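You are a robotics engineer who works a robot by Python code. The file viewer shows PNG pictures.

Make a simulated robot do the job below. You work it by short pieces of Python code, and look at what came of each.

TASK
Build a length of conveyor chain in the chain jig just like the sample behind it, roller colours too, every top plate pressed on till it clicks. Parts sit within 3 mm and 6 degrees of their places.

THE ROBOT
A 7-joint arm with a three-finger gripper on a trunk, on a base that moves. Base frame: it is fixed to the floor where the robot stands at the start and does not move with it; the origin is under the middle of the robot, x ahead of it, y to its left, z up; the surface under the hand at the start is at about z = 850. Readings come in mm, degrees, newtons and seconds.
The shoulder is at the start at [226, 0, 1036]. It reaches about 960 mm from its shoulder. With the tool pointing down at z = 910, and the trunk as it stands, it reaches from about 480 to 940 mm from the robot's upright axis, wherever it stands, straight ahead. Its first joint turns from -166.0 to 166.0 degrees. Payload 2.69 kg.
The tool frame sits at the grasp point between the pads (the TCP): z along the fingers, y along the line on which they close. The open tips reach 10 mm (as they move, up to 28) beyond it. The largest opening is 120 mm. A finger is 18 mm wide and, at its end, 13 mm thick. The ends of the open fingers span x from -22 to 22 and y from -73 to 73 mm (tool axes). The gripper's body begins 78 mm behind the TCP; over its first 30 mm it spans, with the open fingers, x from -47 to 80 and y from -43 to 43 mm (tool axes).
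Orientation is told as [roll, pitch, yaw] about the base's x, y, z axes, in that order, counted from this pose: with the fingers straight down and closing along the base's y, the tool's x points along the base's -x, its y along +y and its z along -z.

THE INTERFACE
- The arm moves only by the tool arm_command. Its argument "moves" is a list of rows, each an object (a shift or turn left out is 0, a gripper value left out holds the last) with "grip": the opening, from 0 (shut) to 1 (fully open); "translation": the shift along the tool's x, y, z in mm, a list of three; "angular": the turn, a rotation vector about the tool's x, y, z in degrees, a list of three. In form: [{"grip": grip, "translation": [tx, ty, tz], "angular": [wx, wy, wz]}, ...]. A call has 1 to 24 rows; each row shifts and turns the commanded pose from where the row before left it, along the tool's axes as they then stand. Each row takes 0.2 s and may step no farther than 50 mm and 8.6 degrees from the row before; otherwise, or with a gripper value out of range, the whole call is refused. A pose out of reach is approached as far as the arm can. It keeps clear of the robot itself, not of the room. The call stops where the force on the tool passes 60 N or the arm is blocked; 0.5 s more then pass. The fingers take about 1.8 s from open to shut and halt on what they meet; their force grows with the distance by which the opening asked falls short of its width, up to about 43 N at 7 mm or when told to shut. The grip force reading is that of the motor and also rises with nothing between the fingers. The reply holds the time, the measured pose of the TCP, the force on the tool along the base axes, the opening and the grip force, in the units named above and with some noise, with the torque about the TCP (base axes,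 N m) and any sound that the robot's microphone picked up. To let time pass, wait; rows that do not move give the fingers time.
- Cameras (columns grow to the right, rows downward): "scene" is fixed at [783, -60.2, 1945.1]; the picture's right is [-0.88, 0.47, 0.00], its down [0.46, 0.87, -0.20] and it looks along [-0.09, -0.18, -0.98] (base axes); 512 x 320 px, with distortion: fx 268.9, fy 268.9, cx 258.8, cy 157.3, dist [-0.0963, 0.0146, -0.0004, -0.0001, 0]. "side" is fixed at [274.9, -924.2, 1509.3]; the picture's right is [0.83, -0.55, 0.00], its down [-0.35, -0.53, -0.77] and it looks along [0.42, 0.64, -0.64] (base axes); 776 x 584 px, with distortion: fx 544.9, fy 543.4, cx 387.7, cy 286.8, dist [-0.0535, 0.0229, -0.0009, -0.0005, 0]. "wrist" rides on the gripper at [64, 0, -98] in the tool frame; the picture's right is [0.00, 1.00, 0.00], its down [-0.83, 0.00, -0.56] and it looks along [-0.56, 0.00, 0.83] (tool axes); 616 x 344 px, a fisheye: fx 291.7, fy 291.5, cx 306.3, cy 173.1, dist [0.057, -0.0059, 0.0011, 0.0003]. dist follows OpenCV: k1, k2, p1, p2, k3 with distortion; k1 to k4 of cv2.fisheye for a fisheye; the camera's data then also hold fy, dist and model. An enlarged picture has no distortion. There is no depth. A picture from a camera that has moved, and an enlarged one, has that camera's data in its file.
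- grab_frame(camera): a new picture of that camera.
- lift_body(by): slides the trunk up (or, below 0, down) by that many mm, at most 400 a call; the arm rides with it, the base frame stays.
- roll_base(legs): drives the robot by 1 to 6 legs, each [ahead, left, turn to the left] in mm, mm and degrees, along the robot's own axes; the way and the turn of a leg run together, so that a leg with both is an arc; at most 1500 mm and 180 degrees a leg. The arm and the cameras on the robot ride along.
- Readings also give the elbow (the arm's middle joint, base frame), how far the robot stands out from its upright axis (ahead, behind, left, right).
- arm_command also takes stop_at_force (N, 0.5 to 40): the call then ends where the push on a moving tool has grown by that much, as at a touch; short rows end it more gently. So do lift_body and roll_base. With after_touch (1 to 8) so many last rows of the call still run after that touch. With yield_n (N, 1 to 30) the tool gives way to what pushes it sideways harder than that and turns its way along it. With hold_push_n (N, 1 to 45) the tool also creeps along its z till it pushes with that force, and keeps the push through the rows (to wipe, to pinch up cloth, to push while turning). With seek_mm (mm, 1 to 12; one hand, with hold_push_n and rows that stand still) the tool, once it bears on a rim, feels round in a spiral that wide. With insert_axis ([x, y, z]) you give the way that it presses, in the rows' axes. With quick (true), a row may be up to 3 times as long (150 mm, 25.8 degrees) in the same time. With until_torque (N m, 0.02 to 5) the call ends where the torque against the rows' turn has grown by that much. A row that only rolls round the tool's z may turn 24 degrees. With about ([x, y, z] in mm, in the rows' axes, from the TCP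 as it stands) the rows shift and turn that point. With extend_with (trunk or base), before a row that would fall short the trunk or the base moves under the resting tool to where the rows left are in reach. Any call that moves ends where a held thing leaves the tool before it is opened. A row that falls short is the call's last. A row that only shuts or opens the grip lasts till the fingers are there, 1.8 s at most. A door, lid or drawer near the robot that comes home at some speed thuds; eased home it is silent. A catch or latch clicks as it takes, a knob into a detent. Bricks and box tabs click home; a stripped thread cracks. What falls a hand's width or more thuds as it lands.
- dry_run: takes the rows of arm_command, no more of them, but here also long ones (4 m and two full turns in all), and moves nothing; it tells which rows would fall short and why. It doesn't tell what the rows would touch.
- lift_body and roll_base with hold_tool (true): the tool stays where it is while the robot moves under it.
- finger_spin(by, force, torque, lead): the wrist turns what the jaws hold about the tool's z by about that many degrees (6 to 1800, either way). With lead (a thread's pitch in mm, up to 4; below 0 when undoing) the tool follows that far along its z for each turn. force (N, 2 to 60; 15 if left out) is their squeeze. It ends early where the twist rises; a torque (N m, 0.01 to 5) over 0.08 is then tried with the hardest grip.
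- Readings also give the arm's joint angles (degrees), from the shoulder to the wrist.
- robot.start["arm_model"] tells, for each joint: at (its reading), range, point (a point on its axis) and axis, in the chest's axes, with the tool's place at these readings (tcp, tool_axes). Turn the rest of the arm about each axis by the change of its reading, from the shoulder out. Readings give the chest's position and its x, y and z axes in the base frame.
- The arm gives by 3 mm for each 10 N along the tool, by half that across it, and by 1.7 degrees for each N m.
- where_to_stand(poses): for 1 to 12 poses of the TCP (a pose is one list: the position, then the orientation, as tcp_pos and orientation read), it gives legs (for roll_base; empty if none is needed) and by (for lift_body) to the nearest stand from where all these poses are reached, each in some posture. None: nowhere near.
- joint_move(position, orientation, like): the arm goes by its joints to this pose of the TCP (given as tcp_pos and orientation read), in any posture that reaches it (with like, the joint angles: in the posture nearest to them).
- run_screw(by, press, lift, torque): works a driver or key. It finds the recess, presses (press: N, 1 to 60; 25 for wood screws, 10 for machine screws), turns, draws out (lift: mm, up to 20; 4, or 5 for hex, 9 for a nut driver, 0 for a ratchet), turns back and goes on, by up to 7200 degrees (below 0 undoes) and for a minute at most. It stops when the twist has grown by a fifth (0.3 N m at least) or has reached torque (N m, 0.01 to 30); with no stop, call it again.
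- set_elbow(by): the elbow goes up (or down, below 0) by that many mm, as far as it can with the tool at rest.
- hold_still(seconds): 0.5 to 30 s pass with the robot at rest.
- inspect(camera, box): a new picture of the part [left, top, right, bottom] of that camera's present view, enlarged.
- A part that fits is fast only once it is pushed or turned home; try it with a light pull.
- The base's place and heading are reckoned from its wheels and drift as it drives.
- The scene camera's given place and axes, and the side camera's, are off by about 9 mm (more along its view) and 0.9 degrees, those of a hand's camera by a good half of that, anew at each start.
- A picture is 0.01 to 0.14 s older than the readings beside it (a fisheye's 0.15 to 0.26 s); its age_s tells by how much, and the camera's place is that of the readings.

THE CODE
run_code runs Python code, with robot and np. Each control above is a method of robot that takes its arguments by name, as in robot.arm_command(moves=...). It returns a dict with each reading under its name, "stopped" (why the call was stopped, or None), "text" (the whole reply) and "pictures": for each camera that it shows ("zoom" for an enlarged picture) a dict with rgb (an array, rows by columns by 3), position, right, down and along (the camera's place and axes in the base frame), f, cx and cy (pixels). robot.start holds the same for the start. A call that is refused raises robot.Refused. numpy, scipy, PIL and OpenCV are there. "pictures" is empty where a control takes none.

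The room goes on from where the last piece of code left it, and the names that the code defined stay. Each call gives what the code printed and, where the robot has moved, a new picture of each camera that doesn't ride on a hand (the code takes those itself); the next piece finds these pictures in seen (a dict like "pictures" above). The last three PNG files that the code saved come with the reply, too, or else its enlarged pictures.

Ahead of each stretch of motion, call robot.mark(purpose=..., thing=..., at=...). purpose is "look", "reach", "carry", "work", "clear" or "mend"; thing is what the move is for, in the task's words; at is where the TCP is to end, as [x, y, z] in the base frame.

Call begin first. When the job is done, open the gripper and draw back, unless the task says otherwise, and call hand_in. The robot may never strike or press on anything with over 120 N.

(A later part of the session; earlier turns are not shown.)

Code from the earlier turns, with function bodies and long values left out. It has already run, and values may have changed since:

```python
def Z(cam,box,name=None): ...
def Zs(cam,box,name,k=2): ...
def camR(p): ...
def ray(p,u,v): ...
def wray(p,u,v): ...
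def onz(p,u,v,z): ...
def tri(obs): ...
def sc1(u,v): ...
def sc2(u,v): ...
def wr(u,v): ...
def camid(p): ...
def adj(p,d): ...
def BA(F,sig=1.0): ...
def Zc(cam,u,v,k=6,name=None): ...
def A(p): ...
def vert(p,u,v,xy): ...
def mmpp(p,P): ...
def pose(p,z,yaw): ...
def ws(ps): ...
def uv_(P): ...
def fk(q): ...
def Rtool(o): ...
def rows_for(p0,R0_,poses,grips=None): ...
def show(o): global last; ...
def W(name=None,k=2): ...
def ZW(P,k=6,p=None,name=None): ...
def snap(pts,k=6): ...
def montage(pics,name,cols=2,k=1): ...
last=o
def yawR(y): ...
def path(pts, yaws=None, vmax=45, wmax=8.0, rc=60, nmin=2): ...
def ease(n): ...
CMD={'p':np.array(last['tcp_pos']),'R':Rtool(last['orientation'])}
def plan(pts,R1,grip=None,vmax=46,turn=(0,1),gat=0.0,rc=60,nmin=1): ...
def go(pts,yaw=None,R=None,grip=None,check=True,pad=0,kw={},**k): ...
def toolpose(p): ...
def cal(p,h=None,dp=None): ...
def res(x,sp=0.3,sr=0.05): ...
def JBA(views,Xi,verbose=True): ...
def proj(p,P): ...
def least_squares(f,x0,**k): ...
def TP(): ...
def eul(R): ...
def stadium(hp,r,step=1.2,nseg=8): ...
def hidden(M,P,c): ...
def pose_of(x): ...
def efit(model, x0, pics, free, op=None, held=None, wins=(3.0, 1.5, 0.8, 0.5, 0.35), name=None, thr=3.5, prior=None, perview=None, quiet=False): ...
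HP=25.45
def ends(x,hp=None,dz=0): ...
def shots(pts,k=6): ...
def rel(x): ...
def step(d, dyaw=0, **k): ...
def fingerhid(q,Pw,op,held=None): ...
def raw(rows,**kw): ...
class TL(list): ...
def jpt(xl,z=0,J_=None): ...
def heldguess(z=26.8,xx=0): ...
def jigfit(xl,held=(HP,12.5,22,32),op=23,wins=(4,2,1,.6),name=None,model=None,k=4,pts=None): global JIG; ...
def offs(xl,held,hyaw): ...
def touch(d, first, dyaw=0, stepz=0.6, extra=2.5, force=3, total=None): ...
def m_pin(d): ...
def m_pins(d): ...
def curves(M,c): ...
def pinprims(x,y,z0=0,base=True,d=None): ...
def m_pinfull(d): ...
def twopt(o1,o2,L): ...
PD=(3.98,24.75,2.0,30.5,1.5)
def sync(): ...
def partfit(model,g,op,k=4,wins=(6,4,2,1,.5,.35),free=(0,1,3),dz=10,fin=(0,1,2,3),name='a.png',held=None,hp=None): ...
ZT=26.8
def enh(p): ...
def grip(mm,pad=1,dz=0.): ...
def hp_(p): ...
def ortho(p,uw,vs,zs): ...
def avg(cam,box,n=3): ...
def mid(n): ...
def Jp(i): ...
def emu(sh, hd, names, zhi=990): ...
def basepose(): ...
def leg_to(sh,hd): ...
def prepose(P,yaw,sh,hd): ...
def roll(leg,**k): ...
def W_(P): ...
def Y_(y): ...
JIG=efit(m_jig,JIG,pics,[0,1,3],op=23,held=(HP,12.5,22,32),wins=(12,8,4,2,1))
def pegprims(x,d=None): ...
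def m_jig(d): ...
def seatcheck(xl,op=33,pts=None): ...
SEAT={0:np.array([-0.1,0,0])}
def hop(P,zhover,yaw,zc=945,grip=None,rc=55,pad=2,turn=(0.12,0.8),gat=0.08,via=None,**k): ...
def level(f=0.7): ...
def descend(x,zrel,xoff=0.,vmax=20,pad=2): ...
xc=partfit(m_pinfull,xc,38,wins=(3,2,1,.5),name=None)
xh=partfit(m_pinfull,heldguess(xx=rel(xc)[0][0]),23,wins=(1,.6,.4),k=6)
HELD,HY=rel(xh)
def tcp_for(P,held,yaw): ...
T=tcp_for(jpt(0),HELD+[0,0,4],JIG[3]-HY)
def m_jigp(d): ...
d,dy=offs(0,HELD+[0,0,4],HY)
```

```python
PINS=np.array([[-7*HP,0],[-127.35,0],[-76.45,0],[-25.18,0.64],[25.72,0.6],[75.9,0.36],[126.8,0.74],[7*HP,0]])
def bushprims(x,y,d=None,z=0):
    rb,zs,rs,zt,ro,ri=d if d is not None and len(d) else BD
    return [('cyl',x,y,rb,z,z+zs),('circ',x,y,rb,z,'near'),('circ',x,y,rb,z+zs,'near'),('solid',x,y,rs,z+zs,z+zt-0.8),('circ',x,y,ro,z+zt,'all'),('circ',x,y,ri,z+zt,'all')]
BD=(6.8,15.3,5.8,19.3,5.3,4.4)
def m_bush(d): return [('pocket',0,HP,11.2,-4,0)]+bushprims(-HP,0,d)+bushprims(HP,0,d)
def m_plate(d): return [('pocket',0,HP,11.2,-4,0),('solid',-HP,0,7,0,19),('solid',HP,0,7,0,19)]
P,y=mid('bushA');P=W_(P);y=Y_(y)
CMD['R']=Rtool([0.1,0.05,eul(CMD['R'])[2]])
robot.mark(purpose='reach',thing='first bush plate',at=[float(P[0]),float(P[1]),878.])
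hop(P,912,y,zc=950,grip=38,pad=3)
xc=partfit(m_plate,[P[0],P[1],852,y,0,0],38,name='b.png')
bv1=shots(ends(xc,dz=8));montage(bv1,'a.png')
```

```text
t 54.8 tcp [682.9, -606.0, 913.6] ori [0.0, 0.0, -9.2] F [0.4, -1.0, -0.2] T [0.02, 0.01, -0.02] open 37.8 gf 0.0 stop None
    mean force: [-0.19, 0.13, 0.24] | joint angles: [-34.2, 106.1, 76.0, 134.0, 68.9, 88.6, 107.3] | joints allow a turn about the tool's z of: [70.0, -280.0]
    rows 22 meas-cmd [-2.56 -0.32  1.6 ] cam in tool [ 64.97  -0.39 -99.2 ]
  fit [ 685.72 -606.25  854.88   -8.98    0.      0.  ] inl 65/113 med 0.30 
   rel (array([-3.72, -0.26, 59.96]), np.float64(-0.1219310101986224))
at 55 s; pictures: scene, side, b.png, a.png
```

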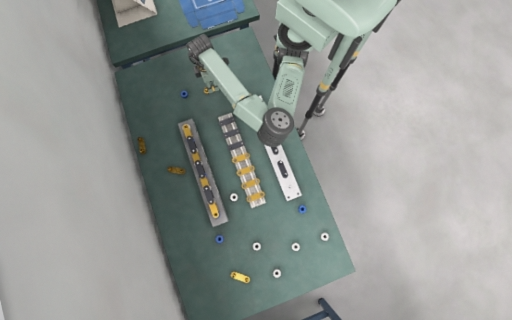

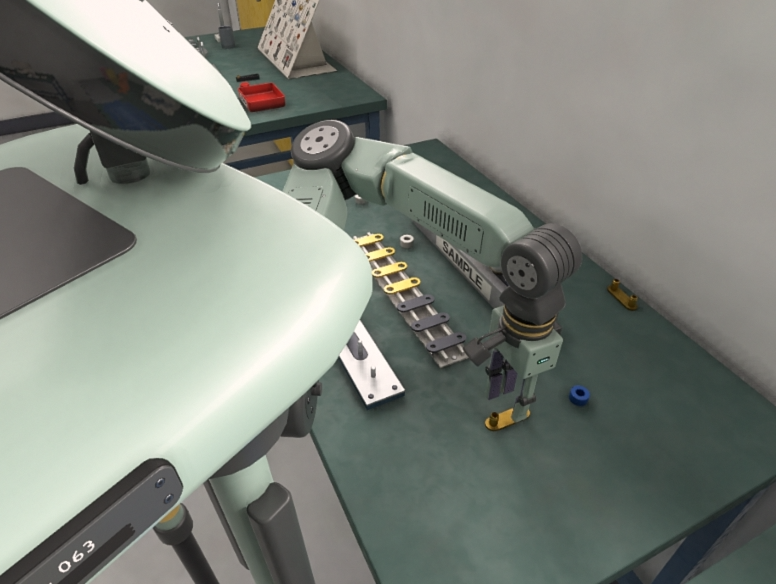

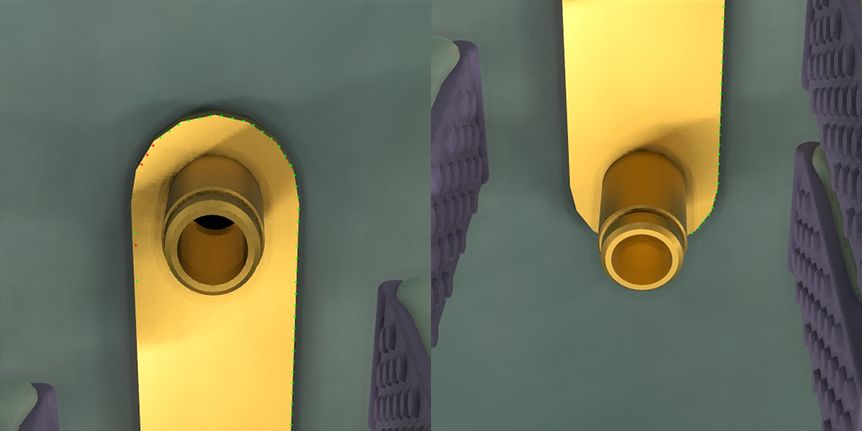

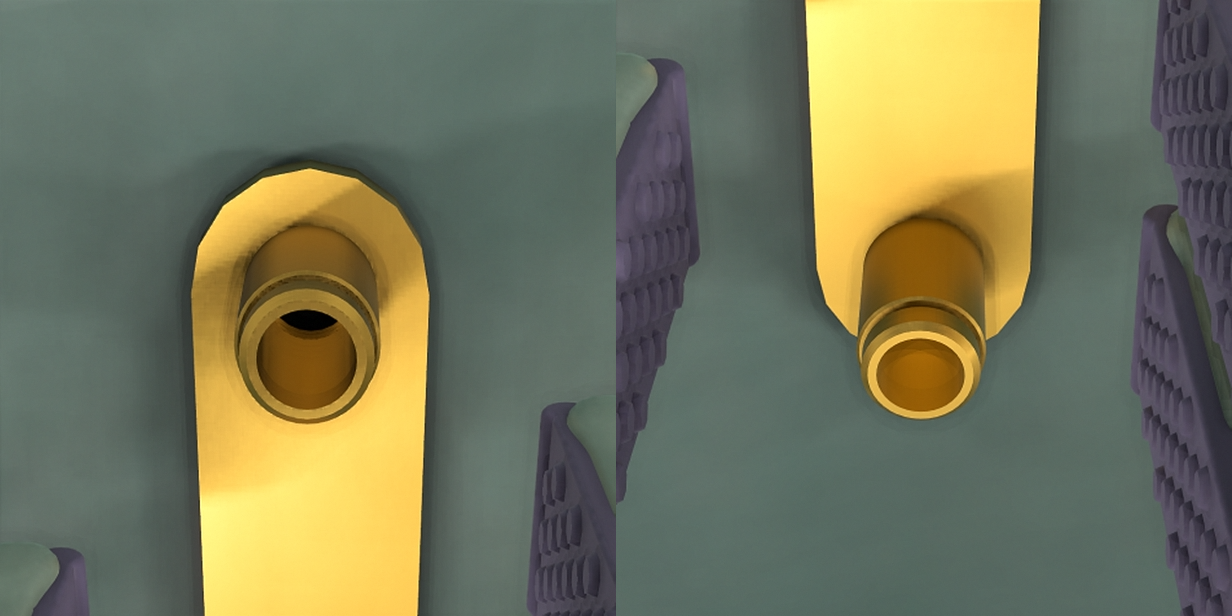

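```python
a_,b_=twopt((bv1[0],307,359),(bv1[1],305,374),2*HP);print(a_,b_)
def m_bushd(d): return [('pocket',0,HP,d[6],-4,0)]+bushprims(-HP,0,d[:6])+bushprims(HP,0,d[:6])
m=(a_+b_)/2;g=[m[0],m[1],m[2]-19.5,np.degrees(np.arctan2(*(b_-a_)[1::-1])),0,0]
x=efit(lambda d:[('pocket',0,HP,d[0],-4,0),('solid',-HP,0,7,0,19),('solid',HP,0,7,0,19)],g+[11.2],bv1,[0,1,2,3,6],op=38,wins=(1.5,1,.5,.3))
def m_tops(d): return [m for s_ in(-1,1) for m in [('circ',s_*HP,0,d[0],0,'all'),('circ',s_*HP,0,d[1],0,'all')]]
xt=efit(m_tops,[m[0],m[1],m[2],g[3],0,0,5.3,4.3],bv1,[0,1,2,3,6,7],op=38,wins=(.5,.35,.25))
h=xt[2]-x[2]
xb=efit(m_bushd,list(xt[:2])+[x[2]]+list(xt[3:6])+[6.8,h-4,5.8,h,xt[6],xt[7],x[6]],bv1,[0,1,2,3,6,7,9,10,11,12],op=38,wins=(.6,.4,.3,.2),name='a.png')
```

```text
[ 660.98 -602.47  874.12] [ 711.25 -610.46  874.12]
  fit [ 686.19 -606.56  853.86   -9.04    0.      0.     11.5 ] inl 113/113 med 0.12 
  fit [ 686.17 -606.56  874.21   -9.05    0.      0.      5.19    4.33] inl 139/144 med 0.09 
  fit [ 686.18 -606.56  853.88   -9.04    0.      0.      6.49   15.99    5.8    20.3     5.19    4.34   11.5 ] inl 340/354 med 0.11
at 55 s; pictures: a.png
```

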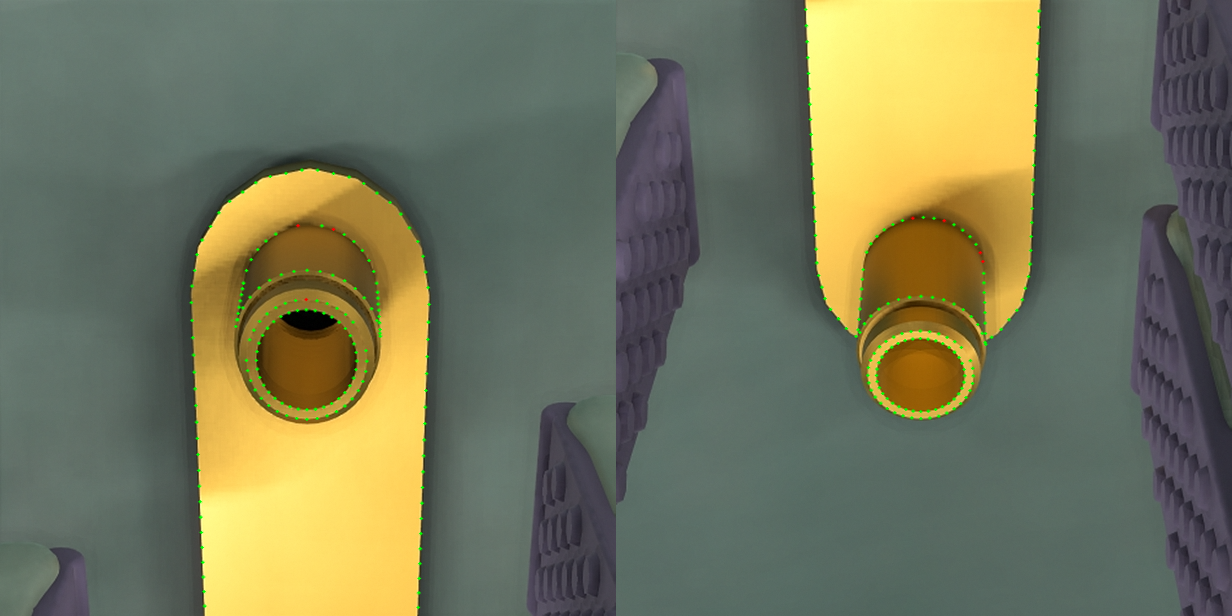

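```python
BD=(6.49,16.0,5.8,20.3,5.19,4.34)
def m_bush(d): return [('pocket',0,HP,11.5,-4,0)]+bushprims(-HP,0)+bushprims(HP,0)
def m_plate(d): return [('pocket',0,HP,11.5,-4,0),('solid',-HP,0,7,0,20),('solid',HP,0,7,0,20)]
def bushfit(g,op,wins=(6,4,2,1,.5),name='a.png'):
    pics=shots(ends(g,dz=8),k=4)
    x=efit(m_plate,g,pics,[0,1,3],op=op,wins=wins,quiet=True,thr=8)
    x=efit(m_plate,x,pics,[0,1,2,3],op=op,wins=(1.5,1,.5),quiet=True,thr=8)
    o_=TL();x=efit(m_bush,x,shots(ends(x,dz=8)),[0,1,2,3],op=op,wins=(.5,.35,.25),name=o_)
    if name: montage(o_,name,k=0.7)
    print('   rel',rel(x));assert efit.q>0.75;return x
descend(xb[:6],ZT+0.2,xoff=-1)
xc=bushfit(xb[:6],38,wins=(3,2,1,.5),name=None)
assert abs(rel(xc)[0][2]-ZT)<1.6
grip(19,pad=2)
xh=bushfit(heldguess(z=rel(xc)[0][2],xx=rel(xc)[0][0]),23,wins=(1,.6));HELD,HY=rel(xh)
```

```text
t 55.9 tcp [685.7, -606.1, 880.5] ori [0.1, 0.0, -9.8] F [0.2, 0.1, 0.2] T [0.0, -0.02, 0.01] open 37.8 gf 0.0 stop None
    mean force: [0.03, -0.67, -0.22] | joint angles: [-33.4, 104.2, 81.0, 135.1, 73.7, 86.2, 107.0] | joints allow a turn about the tool's z of: [70.0, -280.0]
    rows 5 meas-cmd [-2.93  0.4   2.46] cam in tool [ 63.8  -0.6 -98.3]
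  fit [ 687.47 -606.09  851.99   -9.27    0.      0.  ] inl 323/342 med 0.11 
   rel (array([-1.58,  0.38, 28.79]), np.float64(0.22046032926910186))
Traceback (most recent call last):
  File "code55", line 14, in <module>
    assert abs(rel(xc)[0][2]-ZT)<1.6
           ^^^^^^^^^^^^^^^^^^^^^^^^^
AssertionError
at 56 s; pictures: scene, side, 464_zoom.png, 466_zoom.png, 467_zoom.png
```

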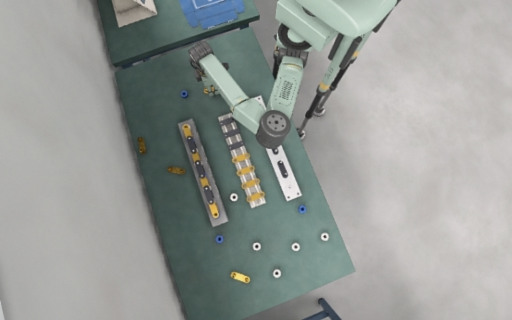

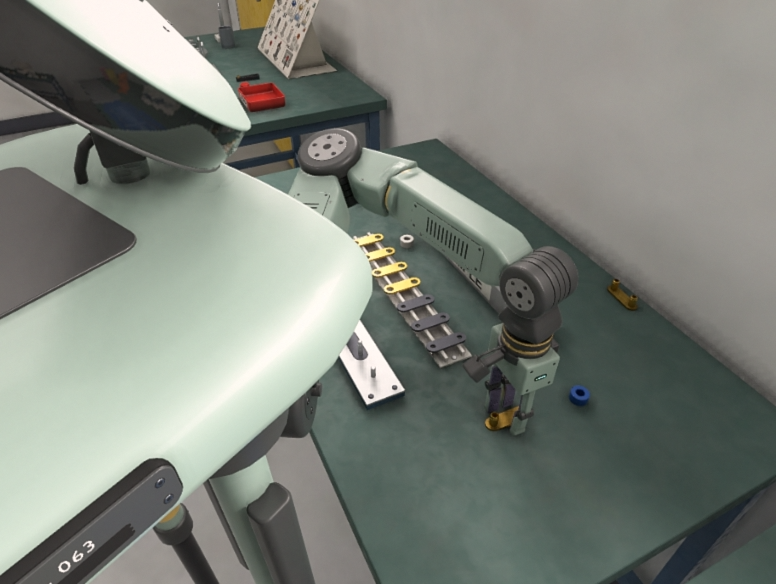

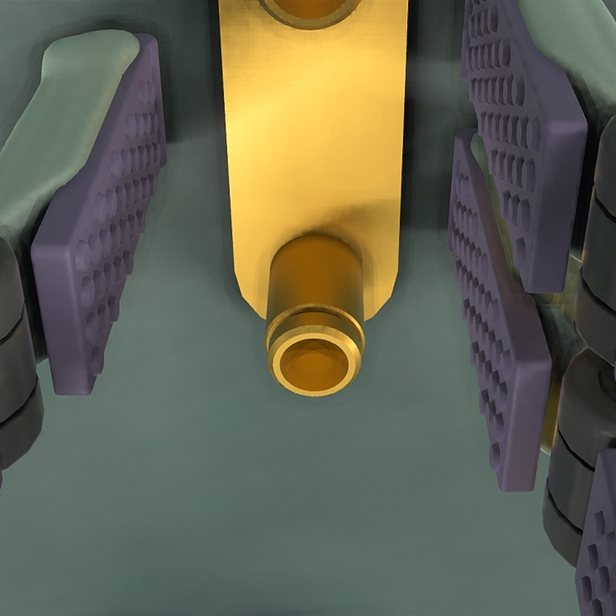

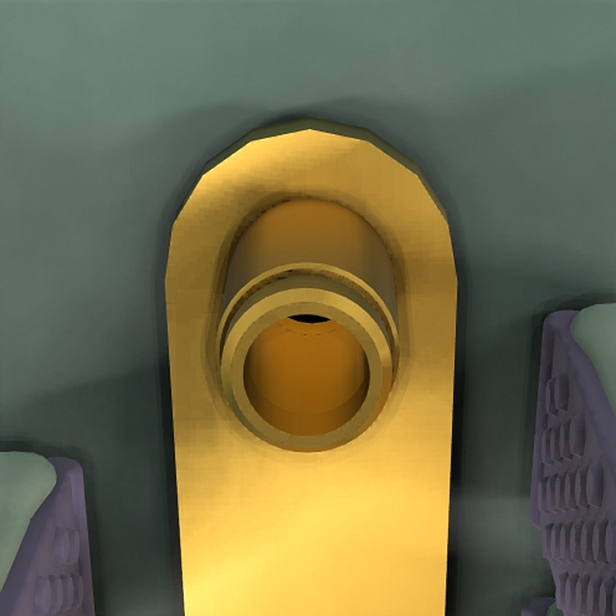

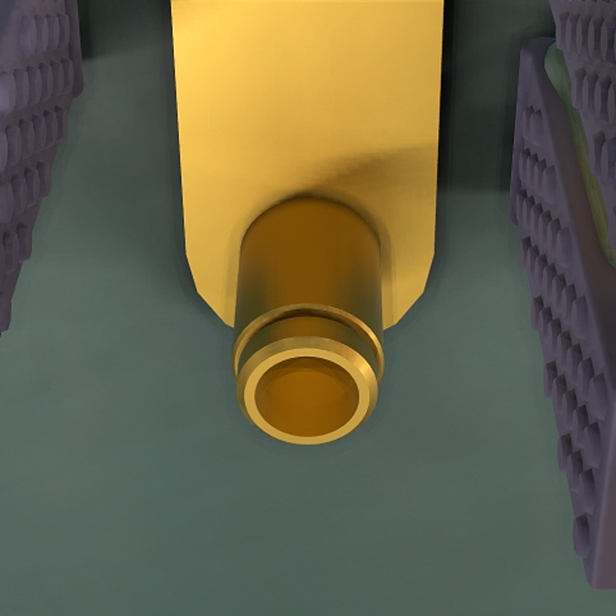

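```python
def close_on(x,zrel,mm):
    r_=rel(x)[0];dz=float(np.clip(r_[2]-zrel,-3,3));dz=dz if abs(dz)>0.6 else 0
    rows=[{'grip':mm/120,'translation':[0,float(r_[1]) if abs(r_[1])>1.2 else 0,dz]},{'grip':mm/120},{'translation':[0,0,0]},{'translation':[0,0,0]}]
    raw(rows);return r_[0],r_[2]-dz
xx,zz_=close_on(xc,ZT+0.3,19)
xh=bushfit(heldguess(z=zz_,xx=xx),23,wins=(1.5,1,.6));HELD,HY=rel(xh)
```

```text
t 57.1 tcp [686.3, -608.0, 879.2] ori [0.1, 0.0, -9.8] F [-0.9, 0.4, 3.0] T [0.01, -0.08, -0.02] open 22.8 gf 21.0 stop None
    mean force: [0.15, 0.36, 2.14] | joint angles: [-33.2, 104.1, 81.3, 134.9, 73.9, 86.2, 107.1] | joints allow a turn about the tool's z of: [70.0, -280.0]
  fit [ 686.58 -607.55  852.09   -9.65    0.      0.  ] inl 275/294 med 0.21 
   rel (array([-0.46, -0.21, 27.75]), np.float64(-0.2606768485344446))
at 57 s; pictures: scene, side, a.png
```

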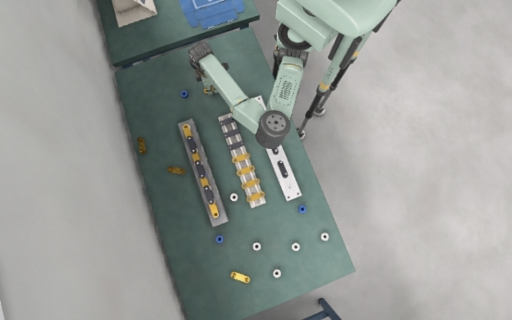

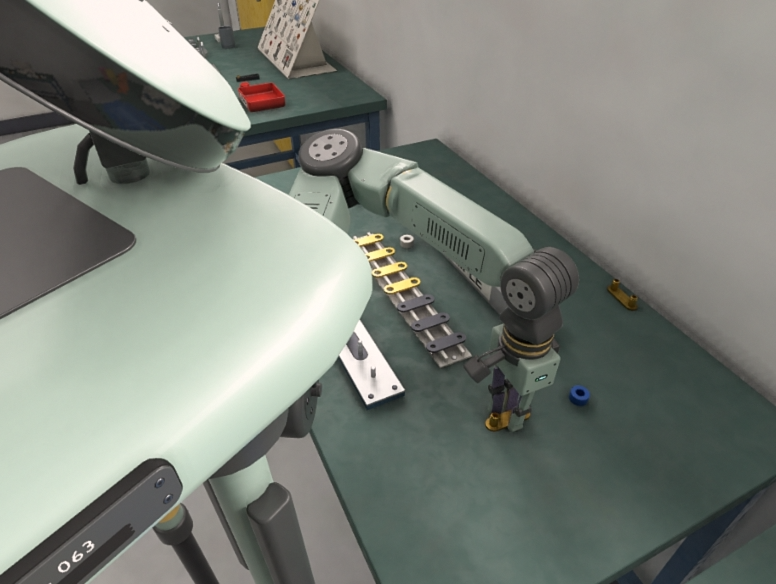

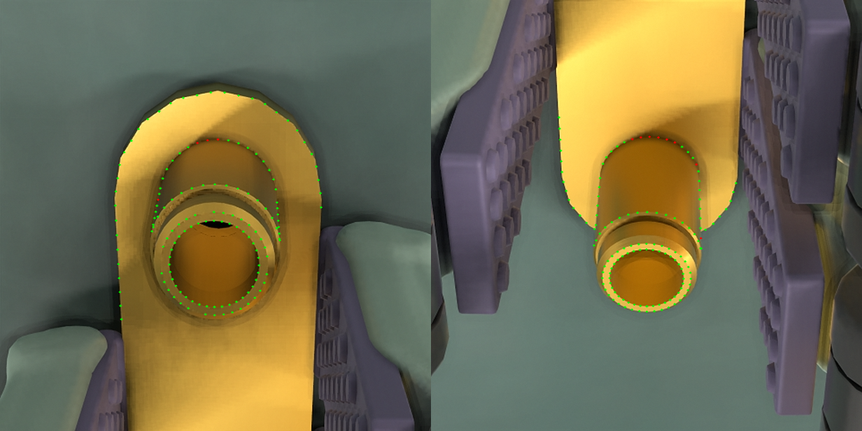

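```python
def link(i):
    a_,b_=PINS[i],PINS[i+1];t,R=pose_of(JIG);m=(a_+b_)/2
    return t+R@[m[0],m[1],0],JIG[3]+np.degrees(np.arctan2(b_[1]-a_[1],b_[0]-a_[0]))
def offs2(i,z,held=None,hyaw=None):
    held=HELD if held is None else held;hyaw=HY if hyaw is None else hyaw
    P,y=link(i);t,R=TP();d=P+[0,0,z]-(t+R@(held+[0,0,4]));dy=(y-(eul(R)[2]+hyaw)+90)%180-90
    print('   target - held (jig axes)',pose_of(JIG)[1].T@d,'dyaw %.2f'%dy);return d,dy
DONE={'bush':[],'roll':[],'ytop':[],'dtop':[]}
def m_jigs(d):
    M=m_jig(d)
    for i in range(8): M.append(('solid',PINS[i][0],PINS[i][1],4.6,0,33 if 0<i<7 else 21))
    for i in DONE['bush']:
        M.append(('slab',(2*i-6)*HP,HP,12.6,-0.5,4.3))
        for j in(i,i+1): M.append(('solid',PINS[j][0],PINS[j][1],7.3,0,24.5))
    for j in DONE['roll']: M.append(('solid',PINS[j][0],PINS[j][1],15.8,3.5,20))
    for i in DONE['ytop']: M.append(('slab',(2*i-6)*HP,HP,12.6,19.5,28))
    for i in DONE['dtop']: M.append(('slab',(2*i-6)*HP,HP,12.6,24,33))
    return M
P,y=link(2);T=tcp_for(P,HELD+[0,0,4],y-HY)
robot.mark(purpose='carry',thing='first bush plate',at=[float(v) for v in T])
hop(T,T[2]+39,y-HY,zc=962,pad=3)
jigfit(-2*HP,model=m_jigs,held=(HP,12.5,6,33));d,dy=offs2(2,32)
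W('b.png')
```

```text
t 61.6 tcp [568.4, -308.2, 935.9] ori [-0.1, -0.1, 83.8] F [1.0, 0.7, 0.0] T [0.04, -0.01, 0.01] open 22.8 gf 21.7 stop None
    mean force: [0.36, 0.36, -0.74] | joint angles: [-98.6, 101.3, 67.3, 139.8, 65.5, 95.5, 71.2] | joints allow a turn about the tool's z of: [100.0, -50.0]
    rows 22 meas-cmd [-3.11  0.05  2.77] cam in tool [ 64.51  -0.15 -96.21]
  fit [ 578.54 -257.44  860.7    82.83    0.      0.  ] inl 310/310 med 0.18 
   target - held (jig axes) [ 0.67 -3.48 -9.73] dyaw -0.21
at 62 s; pictures: scene, side, a.png, b.png
```

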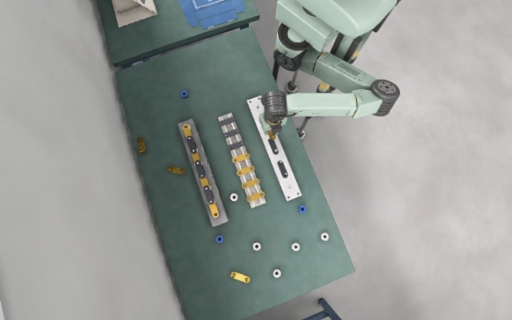

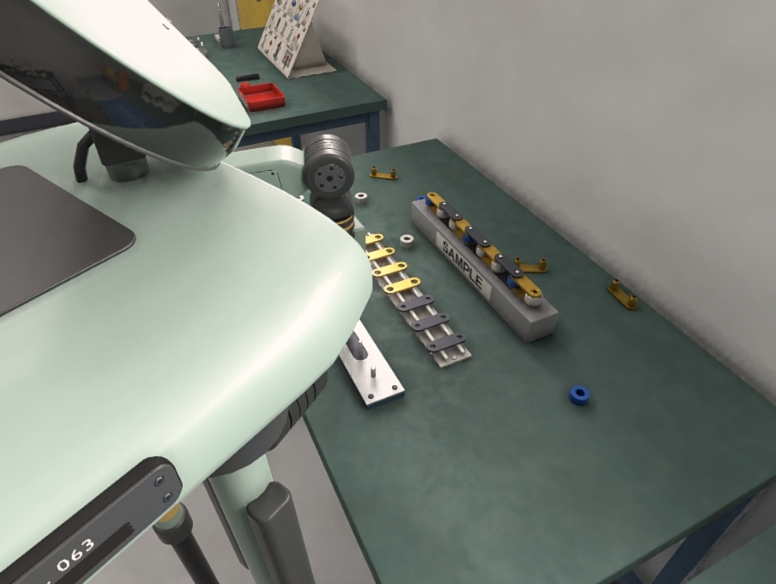

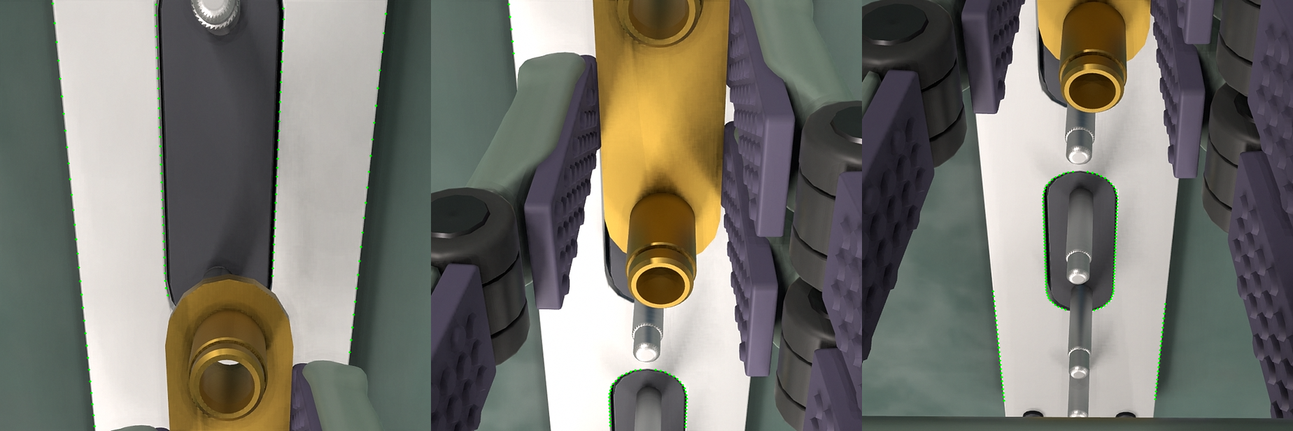

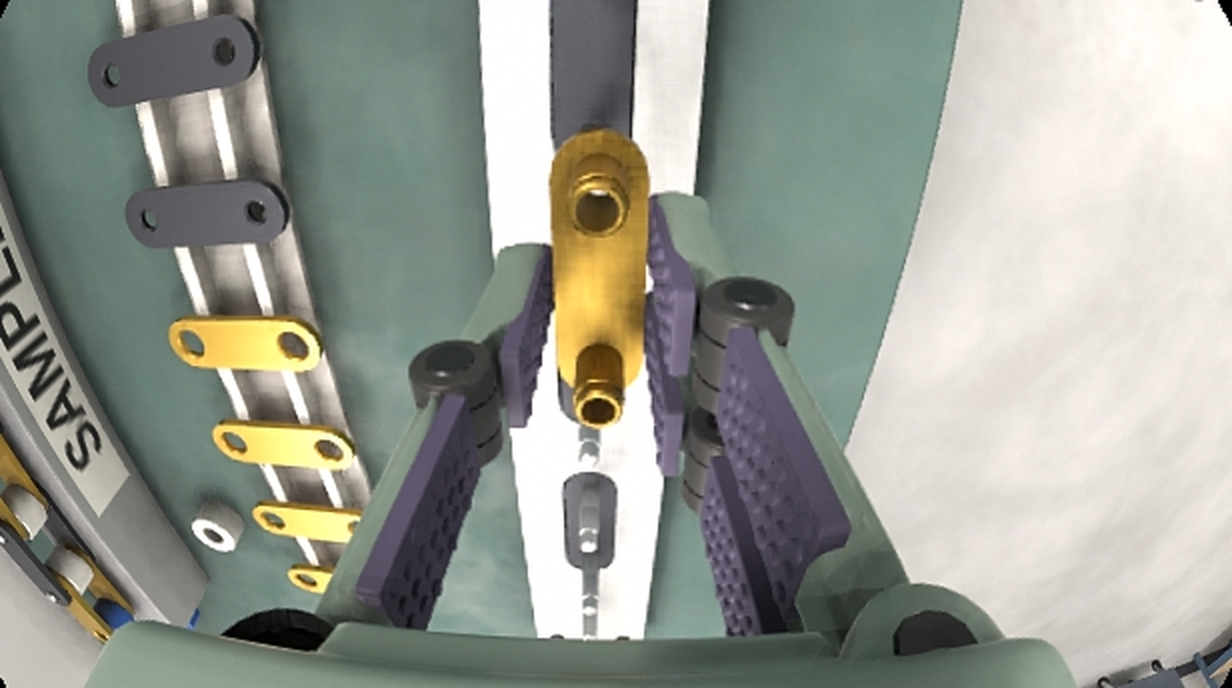

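```python
xh=bushfit(heldguess(z=HELD[2],xx=HELD[0]),23,wins=(1,.6),name=None);HELD,HY=rel(xh)
d,dy=offs2(2,32)
step(d+[0,0,1.5],dy*0.7,vmax=6,pad=3)
jigfit(-2*HP,model=m_jigs,held=(HP,12.5,6,33),wins=(2,1,.6));d,dy=offs2(2,32)
```

```text
fit [ 568.31 -308.18  906.57   83.74    0.      0.  ] inl 275/295 med 0.20 
   rel (array([-0.34, -0.19, 27.6 ]), np.float64(-0.2744876167362804))
   target - held (jig axes) [ 0.8  -3.5  -9.87] dyaw -0.19
t 62.7 tcp [572.7, -307.3, 926.5] ori [-0.1, -0.1, 83.8] F [0.8, -1.0, -0.4] T [-0.03, -0.01, -0.03] open 22.8 gf 21.5 stop None
    mean force: [0.2, 0.1, -0.87] | joint angles: [-97.9, 101.0, 68.9, 139.8, 66.9, 94.8, 70.9] | joints allow a turn about the tool's z of: [100.0, -60.0]
    rows 5 meas-cmd [-2.38  0.59  1.74] cam in tool [ 64.34   1.07 -99.71]
  fit [ 577.5  -256.85  862.4    82.83    0.      0.  ] inl 278/278 med 0.21 
   target - held (jig axes) [-0.31  0.37 -2.26] dyaw -0.22
at 63 s; pictures: scene, side, a.png
```

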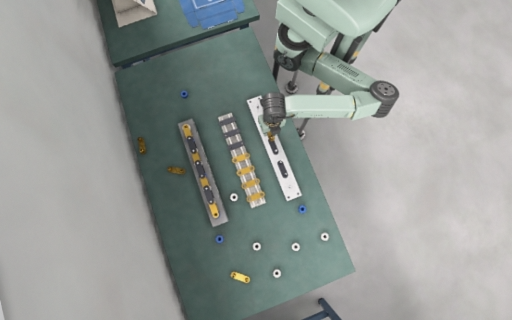

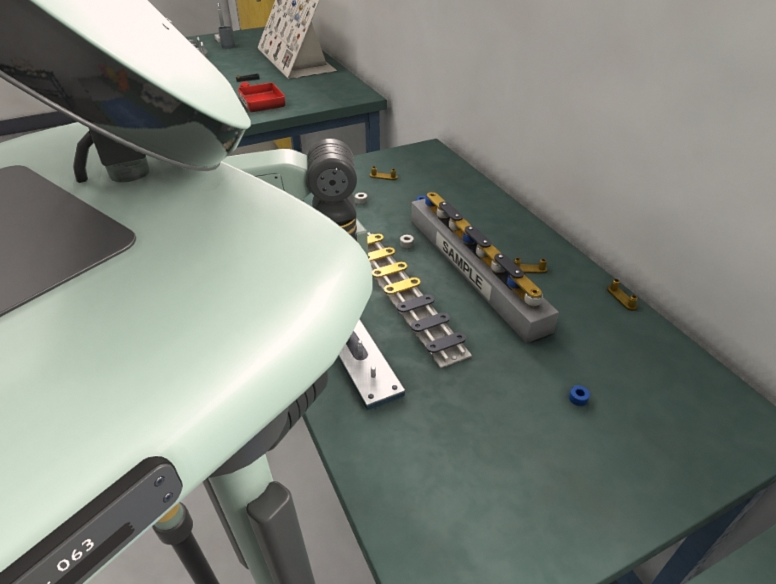

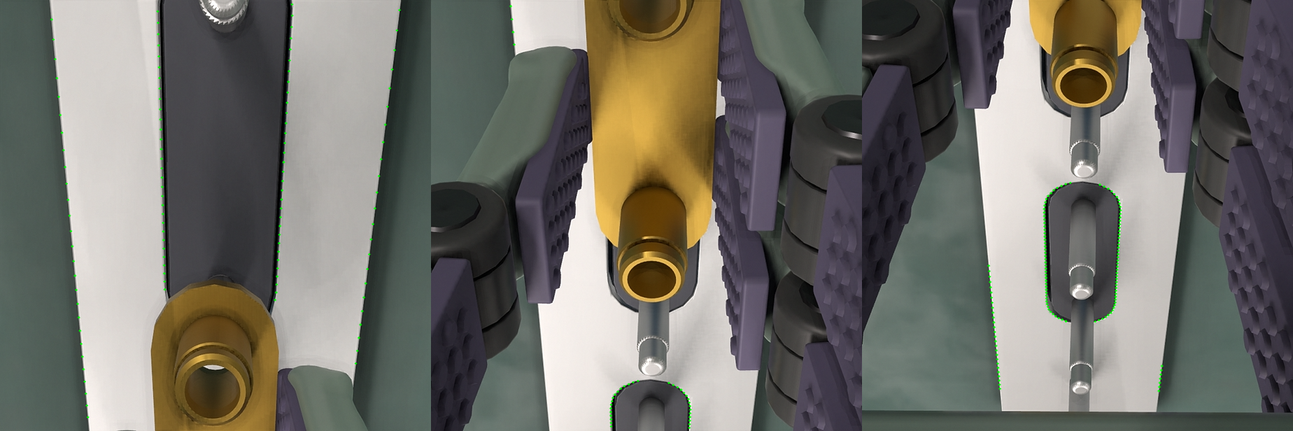

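```python
def insert(d,steps,force=10,dyaw=0,pad=2):
    v=CMD['R'].T@np.array([d[0],d[1],0]);dn=CMD['R'].T@np.array([0,0,-1.])
    rows=[{'translation':[float(q) for q in dn*s_+v*(i==0)],'angular':[0,0,float(-dyaw)*(i==0)]} for i,s_ in enumerate(steps)]+[{'translation':[0,0,0]}]*pad
    return raw(rows,stop_at_force=force)
def prof(total,slow,vs=2.2,vf=4.8,last_=(1.5,1.0)):
    n1=int(np.ceil(slow/vs));rest=total-slow-sum(last_);n2=max(1,int(np.ceil(rest/vf)));return [slow/n1]*n1+[rest/n2]*n2+list(last_)
tot=-d[2]+32
insert(d*0.8,prof(tot,-d[2]+9))
jigfit(-2*HP,model=m_jigs,held=(HP,12.5,6,33),wins=(2,1,.6));d,dy=offs2(2,0)
xh=bushfit(heldguess(z=HELD[2],xx=HELD[0]),23,wins=(1,.6),name='b.png');print('plate top over jig',xh[2]-JIG[2])
```

```text
t 65.9 tcp [573.2, -307.7, 893.2] ori [0.0, 0.0, 83.7] F [-1.4, -0.2, 6.1] T [-0.11, 0.08, -0.04] open 22.8 gf 21.2 stop None
    mean force: [-0.26, -0.13, 5.18] | joint angles: [-97.8, 98.9, 74.5, 141.7, 72.3, 92.5, 70.4] | joints allow a turn about the tool's z of: [100.0, -90.0]
  fit [ 578.37 -257.5   862.4    82.8     0.      0.  ] inl 283/286 med 0.20 
   target - held (jig axes) [-0.31  0.71 -0.37] dyaw -0.19
  fit [ 572.45 -307.61  866.72   83.71    0.      0.  ] inl 240/294 med 0.22 
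   rel (array([-0.39, -0.2 , 27.66]), np.float64(-0.2716243504033713))
plate top over jig 4.313538062773887
at 66 s; pictures: scene, side, a.png, b.png
```

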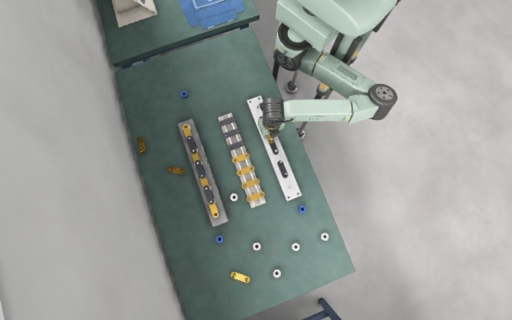

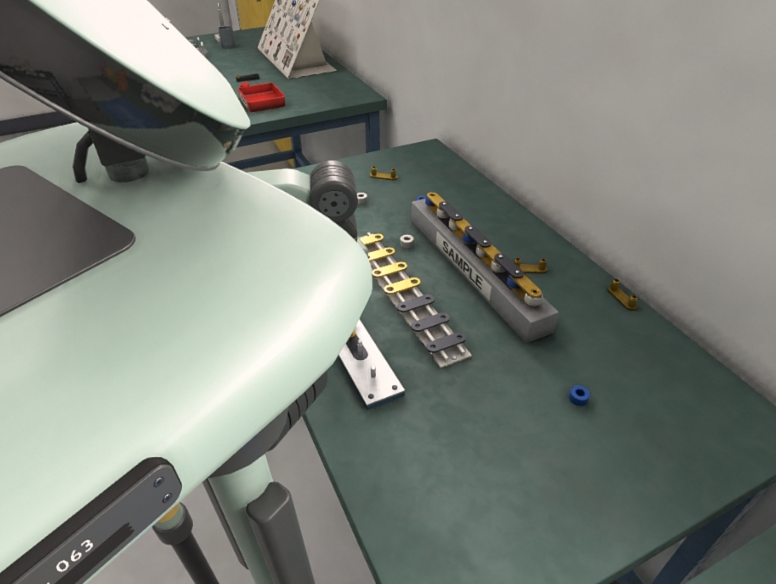

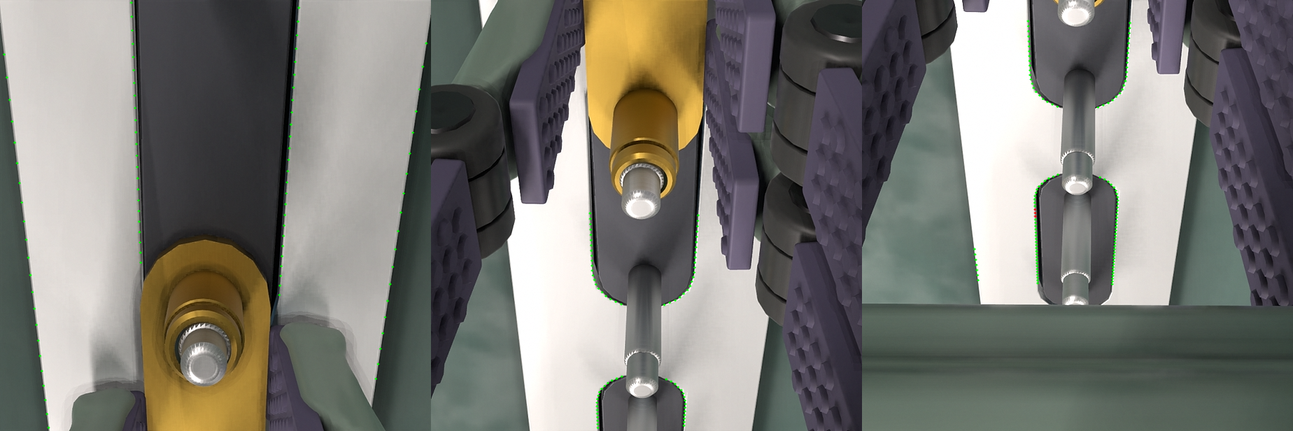

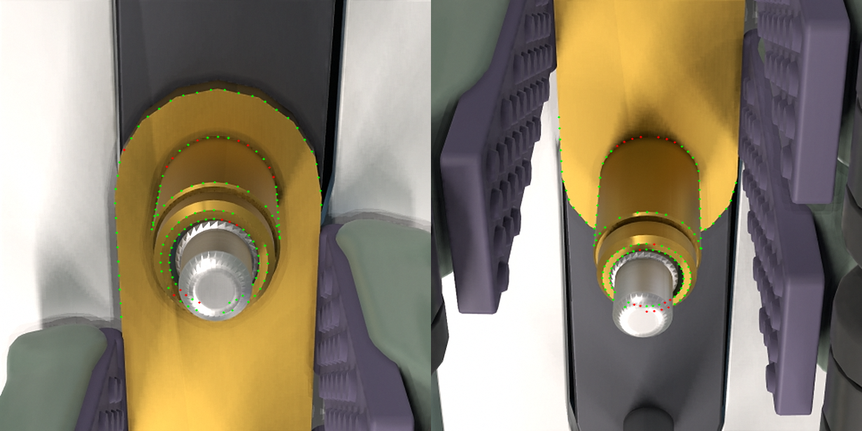

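```python
def pinmeas(js,op,held=None,name='b.png',upd=True,top_only=False):
    o_=TL();t,R=pose_of(JIG)
    for j in js:
        P=t+R@[PINS[j][0],PINS[j][1],0];pics=shots([P+[0,0,24]])
        if not pics: continue
        mdl=(lambda d:[m for m in pinprims(0,0,z0=14,base=False)]) if not top_only else (lambda d:[('dome',0,0,PD[2],PD[3],PD[4])])
        x=efit(mdl,[P[0],P[1],P[2],JIG[3],0,0],pics,[0,1],op=op,held=held,wins=(.9,.6,.4,.3),thr=2,name=o_,quiet=True)
        q=(R.T@(x[:3]-t))[:2];print('   pin',j,q,'was',PINS[j],'q %.2f'%efit.q)
        if upd and efit.q>0.7 and np.linalg.norm(q-PINS[j])<1.3: PINS[j]=q
    if len(o_): montage([i[158:458,158:458] for i in o_],name,cols=4)
def rebase():
    t,R=TP();CMD['p']=(t+np.array(last['tcp_pos']))/2
robot.mark(purpose='clear',thing='first bush plate',at=[float(v) for v in CMD['p']])
grip(36,pad=2,dz=-1);DONE['bush'].append(2)
jigfit(-2*HP,model=m_jigs,held=None,op=36,wins=(2,1,.6));pinmeas([4,5],36)
P,y=mid('bushB');P=W_(P);y=Y_(y)+180
robot.mark(purpose='reach',thing='second bush plate',at=[float(P[0]),float(P[1]),878.])
rebase();hop(P,914,y,zc=990,grip=38,pad=3,rc=60,turn=(0.15,0.85))
xc=bushfit([P[0],P[1],852,y,0,0],38)
```

```text
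t 67.5 tcp [573.0, -308.6, 892.7] ori [-0.1, -0.1, 83.7] F [-0.1, -1.2, 0.9] T [0.0, 0.02, 0.02] open 36.0 gf 0.0 stop None
    mean force: [0.39, 0.5, -0.12] | joint angles: [-97.8, 98.9, 74.6, 141.9, 72.5, 92.4, 70.3] | joints allow a turn about the tool's z of: [100.0, -90.0]
  fit [ 577.8  -257.62  863.21   82.74    0.      0.  ] inl 390/390 med 0.23 
   pin 4 [26.03  0.42] was [25.72  0.6 ] q 0.85
   pin 5 [77.08  0.4 ] was [75.9   0.36] q 0.91
t 71.0 tcp [974.2, -353.9, 912.9] ori [-0.1, -0.1, 143.2] F [0.5, 0.4, 0.0] T [0.01, 0.02, 0.04] open 37.5 gf 0.1 stop None
    mean force: [0.45, 0.15, -0.03] | joint angles: [-29.7, 105.8, 95.4, 68.7, 73.4, 90.9, 18.1] | joints allow a turn about the tool's z of: [150.0, -200.0]
    rows 17 meas-cmd [ 4.14  1.09 -1.1 ] cam in tool [ 63.51   0.65 -98.01]
  fit [ 969.87 -355.52  851.82  143.73    0.      0.  ] inl 342/358 med 0.18 
   rel (array([-1.97,  2.54, 61.08]), np.float64(0.23911022976912477))
at 71 s; pictures: scene, side, b.png, a.png
```

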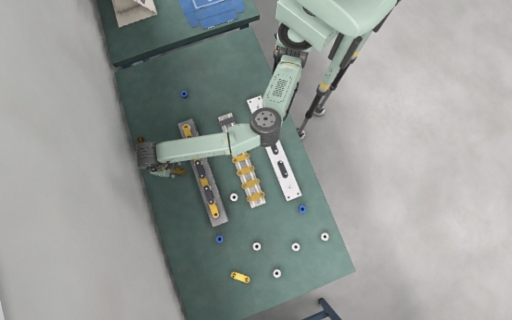

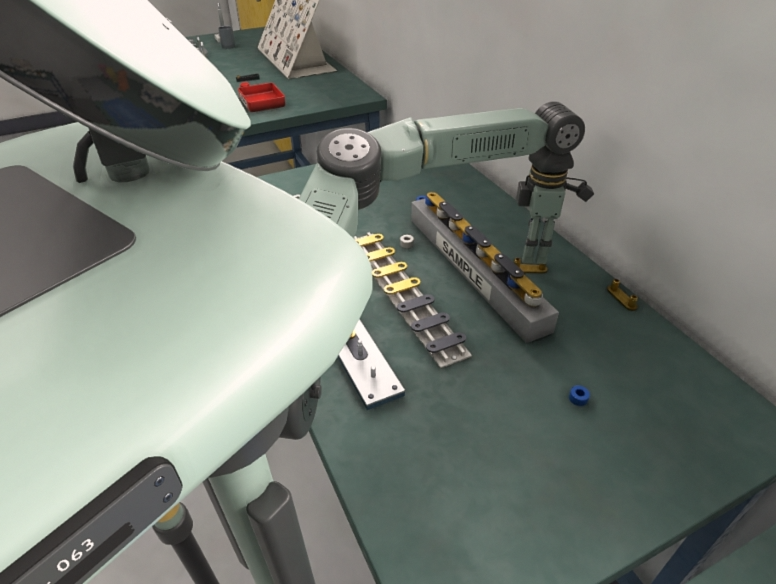

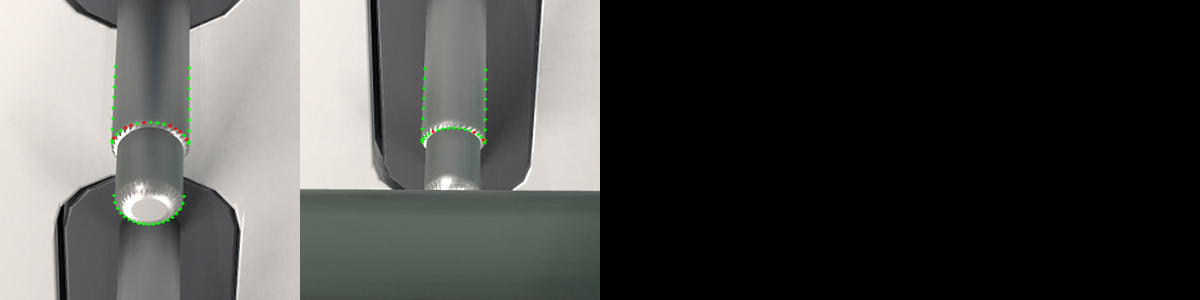

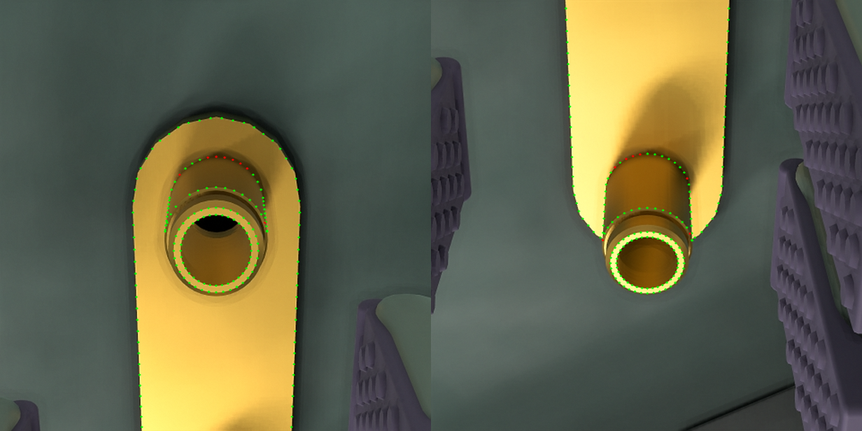

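```python
PINS[5]=[75.9,0.38];PINS[4]=[25.85,0.5]
ZY=27.6
def pick_bush(xc):
    descend(xc,ZY-0.3,xoff=-1)
    xc=bushfit(xc,38,wins=(3,2,1,.5),name=None)
    xx,zz_=close_on(xc,ZY+0.2,19)
    xh=bushfit(heldguess(z=zz_,xx=xx),23,wins=(1.5,1,.6),name='b.png')
    assert 21.5<last['opening']<24 and rel(xh)[0][2]<29.3
    return rel(xh)
def hover_bush(i,zc,top=32,**k):
    global HELD,HY
    P,y=link(i);T=tcp_for(P,HELD+[0,0,4],y-HY)
    hop(T,T[2]+top+5.5,y-HY,zc=zc,pad=3,**k)
    xl=(2*i-6)*HP
    jigfit(xl,model=m_jigs,held=(HP,12.5,6,33))
    xh=bushfit(heldguess(z=HELD[2],xx=HELD[0]),23,wins=(1,.6),name=None);HELD,HY=rel(xh)
    return offs2(i,top)
HELD,HY=pick_bush(xc)
robot.mark(purpose='carry',thing='second bush plate',at=[float(v) for v in link(4)[0]+[0,0,31.5]])
d,dy=hover_bush(4,992,rc=60)
```

```text
t 72.1 tcp [969.1, -355.8, 878.1] ori [-0.1, -0.1, 143.2] F [0.4, -0.3, 0.2] T [0.02, -0.02, 0.03] open 37.5 gf 0.0 stop None
    mean force: [-0.06, -0.27, -0.14] | joint angles: [-30.8, 103.5, 96.9, 71.8, 75.0, 87.9, 16.6] | joints allow a turn about the tool's z of: [150.0, -200.0]
    rows 5 meas-cmd [ 1.44  0.66 -2.13] cam in tool [  64.03    0.   -100.01]
  fit [ 970.43 -355.97  852.91  143.71    0.      0.  ] inl 327/342 med 0.21 
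   rel (array([ 1.  , -1.06, 27.11]), np.float64(0.25646589101091877))
t 73.7 tcp [968.9, -356.2, 878.2] ori [0.1, 0.0, 143.4] F [-0.1, -0.6, 0.1] T [0.01, -0.01, 0.03] open 23.3 gf 20.9 stop None
    mean force: [0.2, -0.09, -0.04] | joint angles: [-30.8, 103.6, 96.8, 71.9, 75.0, 87.9, 16.2] | joints allow a turn about the tool's z of: [150.0, -200.0]
  fit [ 968.95 -355.66  851.82  143.41    0.      0.  ] inl 273/295 med 0.14 
   rel (array([ 0.84, -0.19, 26.83]), np.float64(-0.2810093222672947))
t 77.2 tcp [581.2, -208.3, 931.0] ori [0.2, -0.2, 82.9] F [0.2, 0.7, -1.1] T [0.0, -0.02, -0.01] open 23.3 gf 21.4 stop None
    mean force: [-0.01, 0.25, -1.0] | joint angles: [-100.6, 102.9, 75.0, 125.7, 70.9, 94.5, 89.2] | joints allow a turn about the tool's z of: [80.0, -60.0]
    rows 17 meas-cmd [-2.51 -2.05 -0.54] cam in tool [ 64.62   0.01 -98.13]
  fit [ 579.41 -258.6   862.1    82.81    0.      0.  ] inl 135/135 med 0.20 
  fit [ 581.06 -209.74  904.36   82.82    0.      0.  ] inl 273/294 med 0.24 
   rel (array([ 0.88, -0.22, 26.74]), np.float64(-0.297900683306068))
   target - held (jig axes) [ 2.18 -4.05 -6.26] dyaw -0.15
at 77 s; pictures: scene, side, b.png, a.png
```

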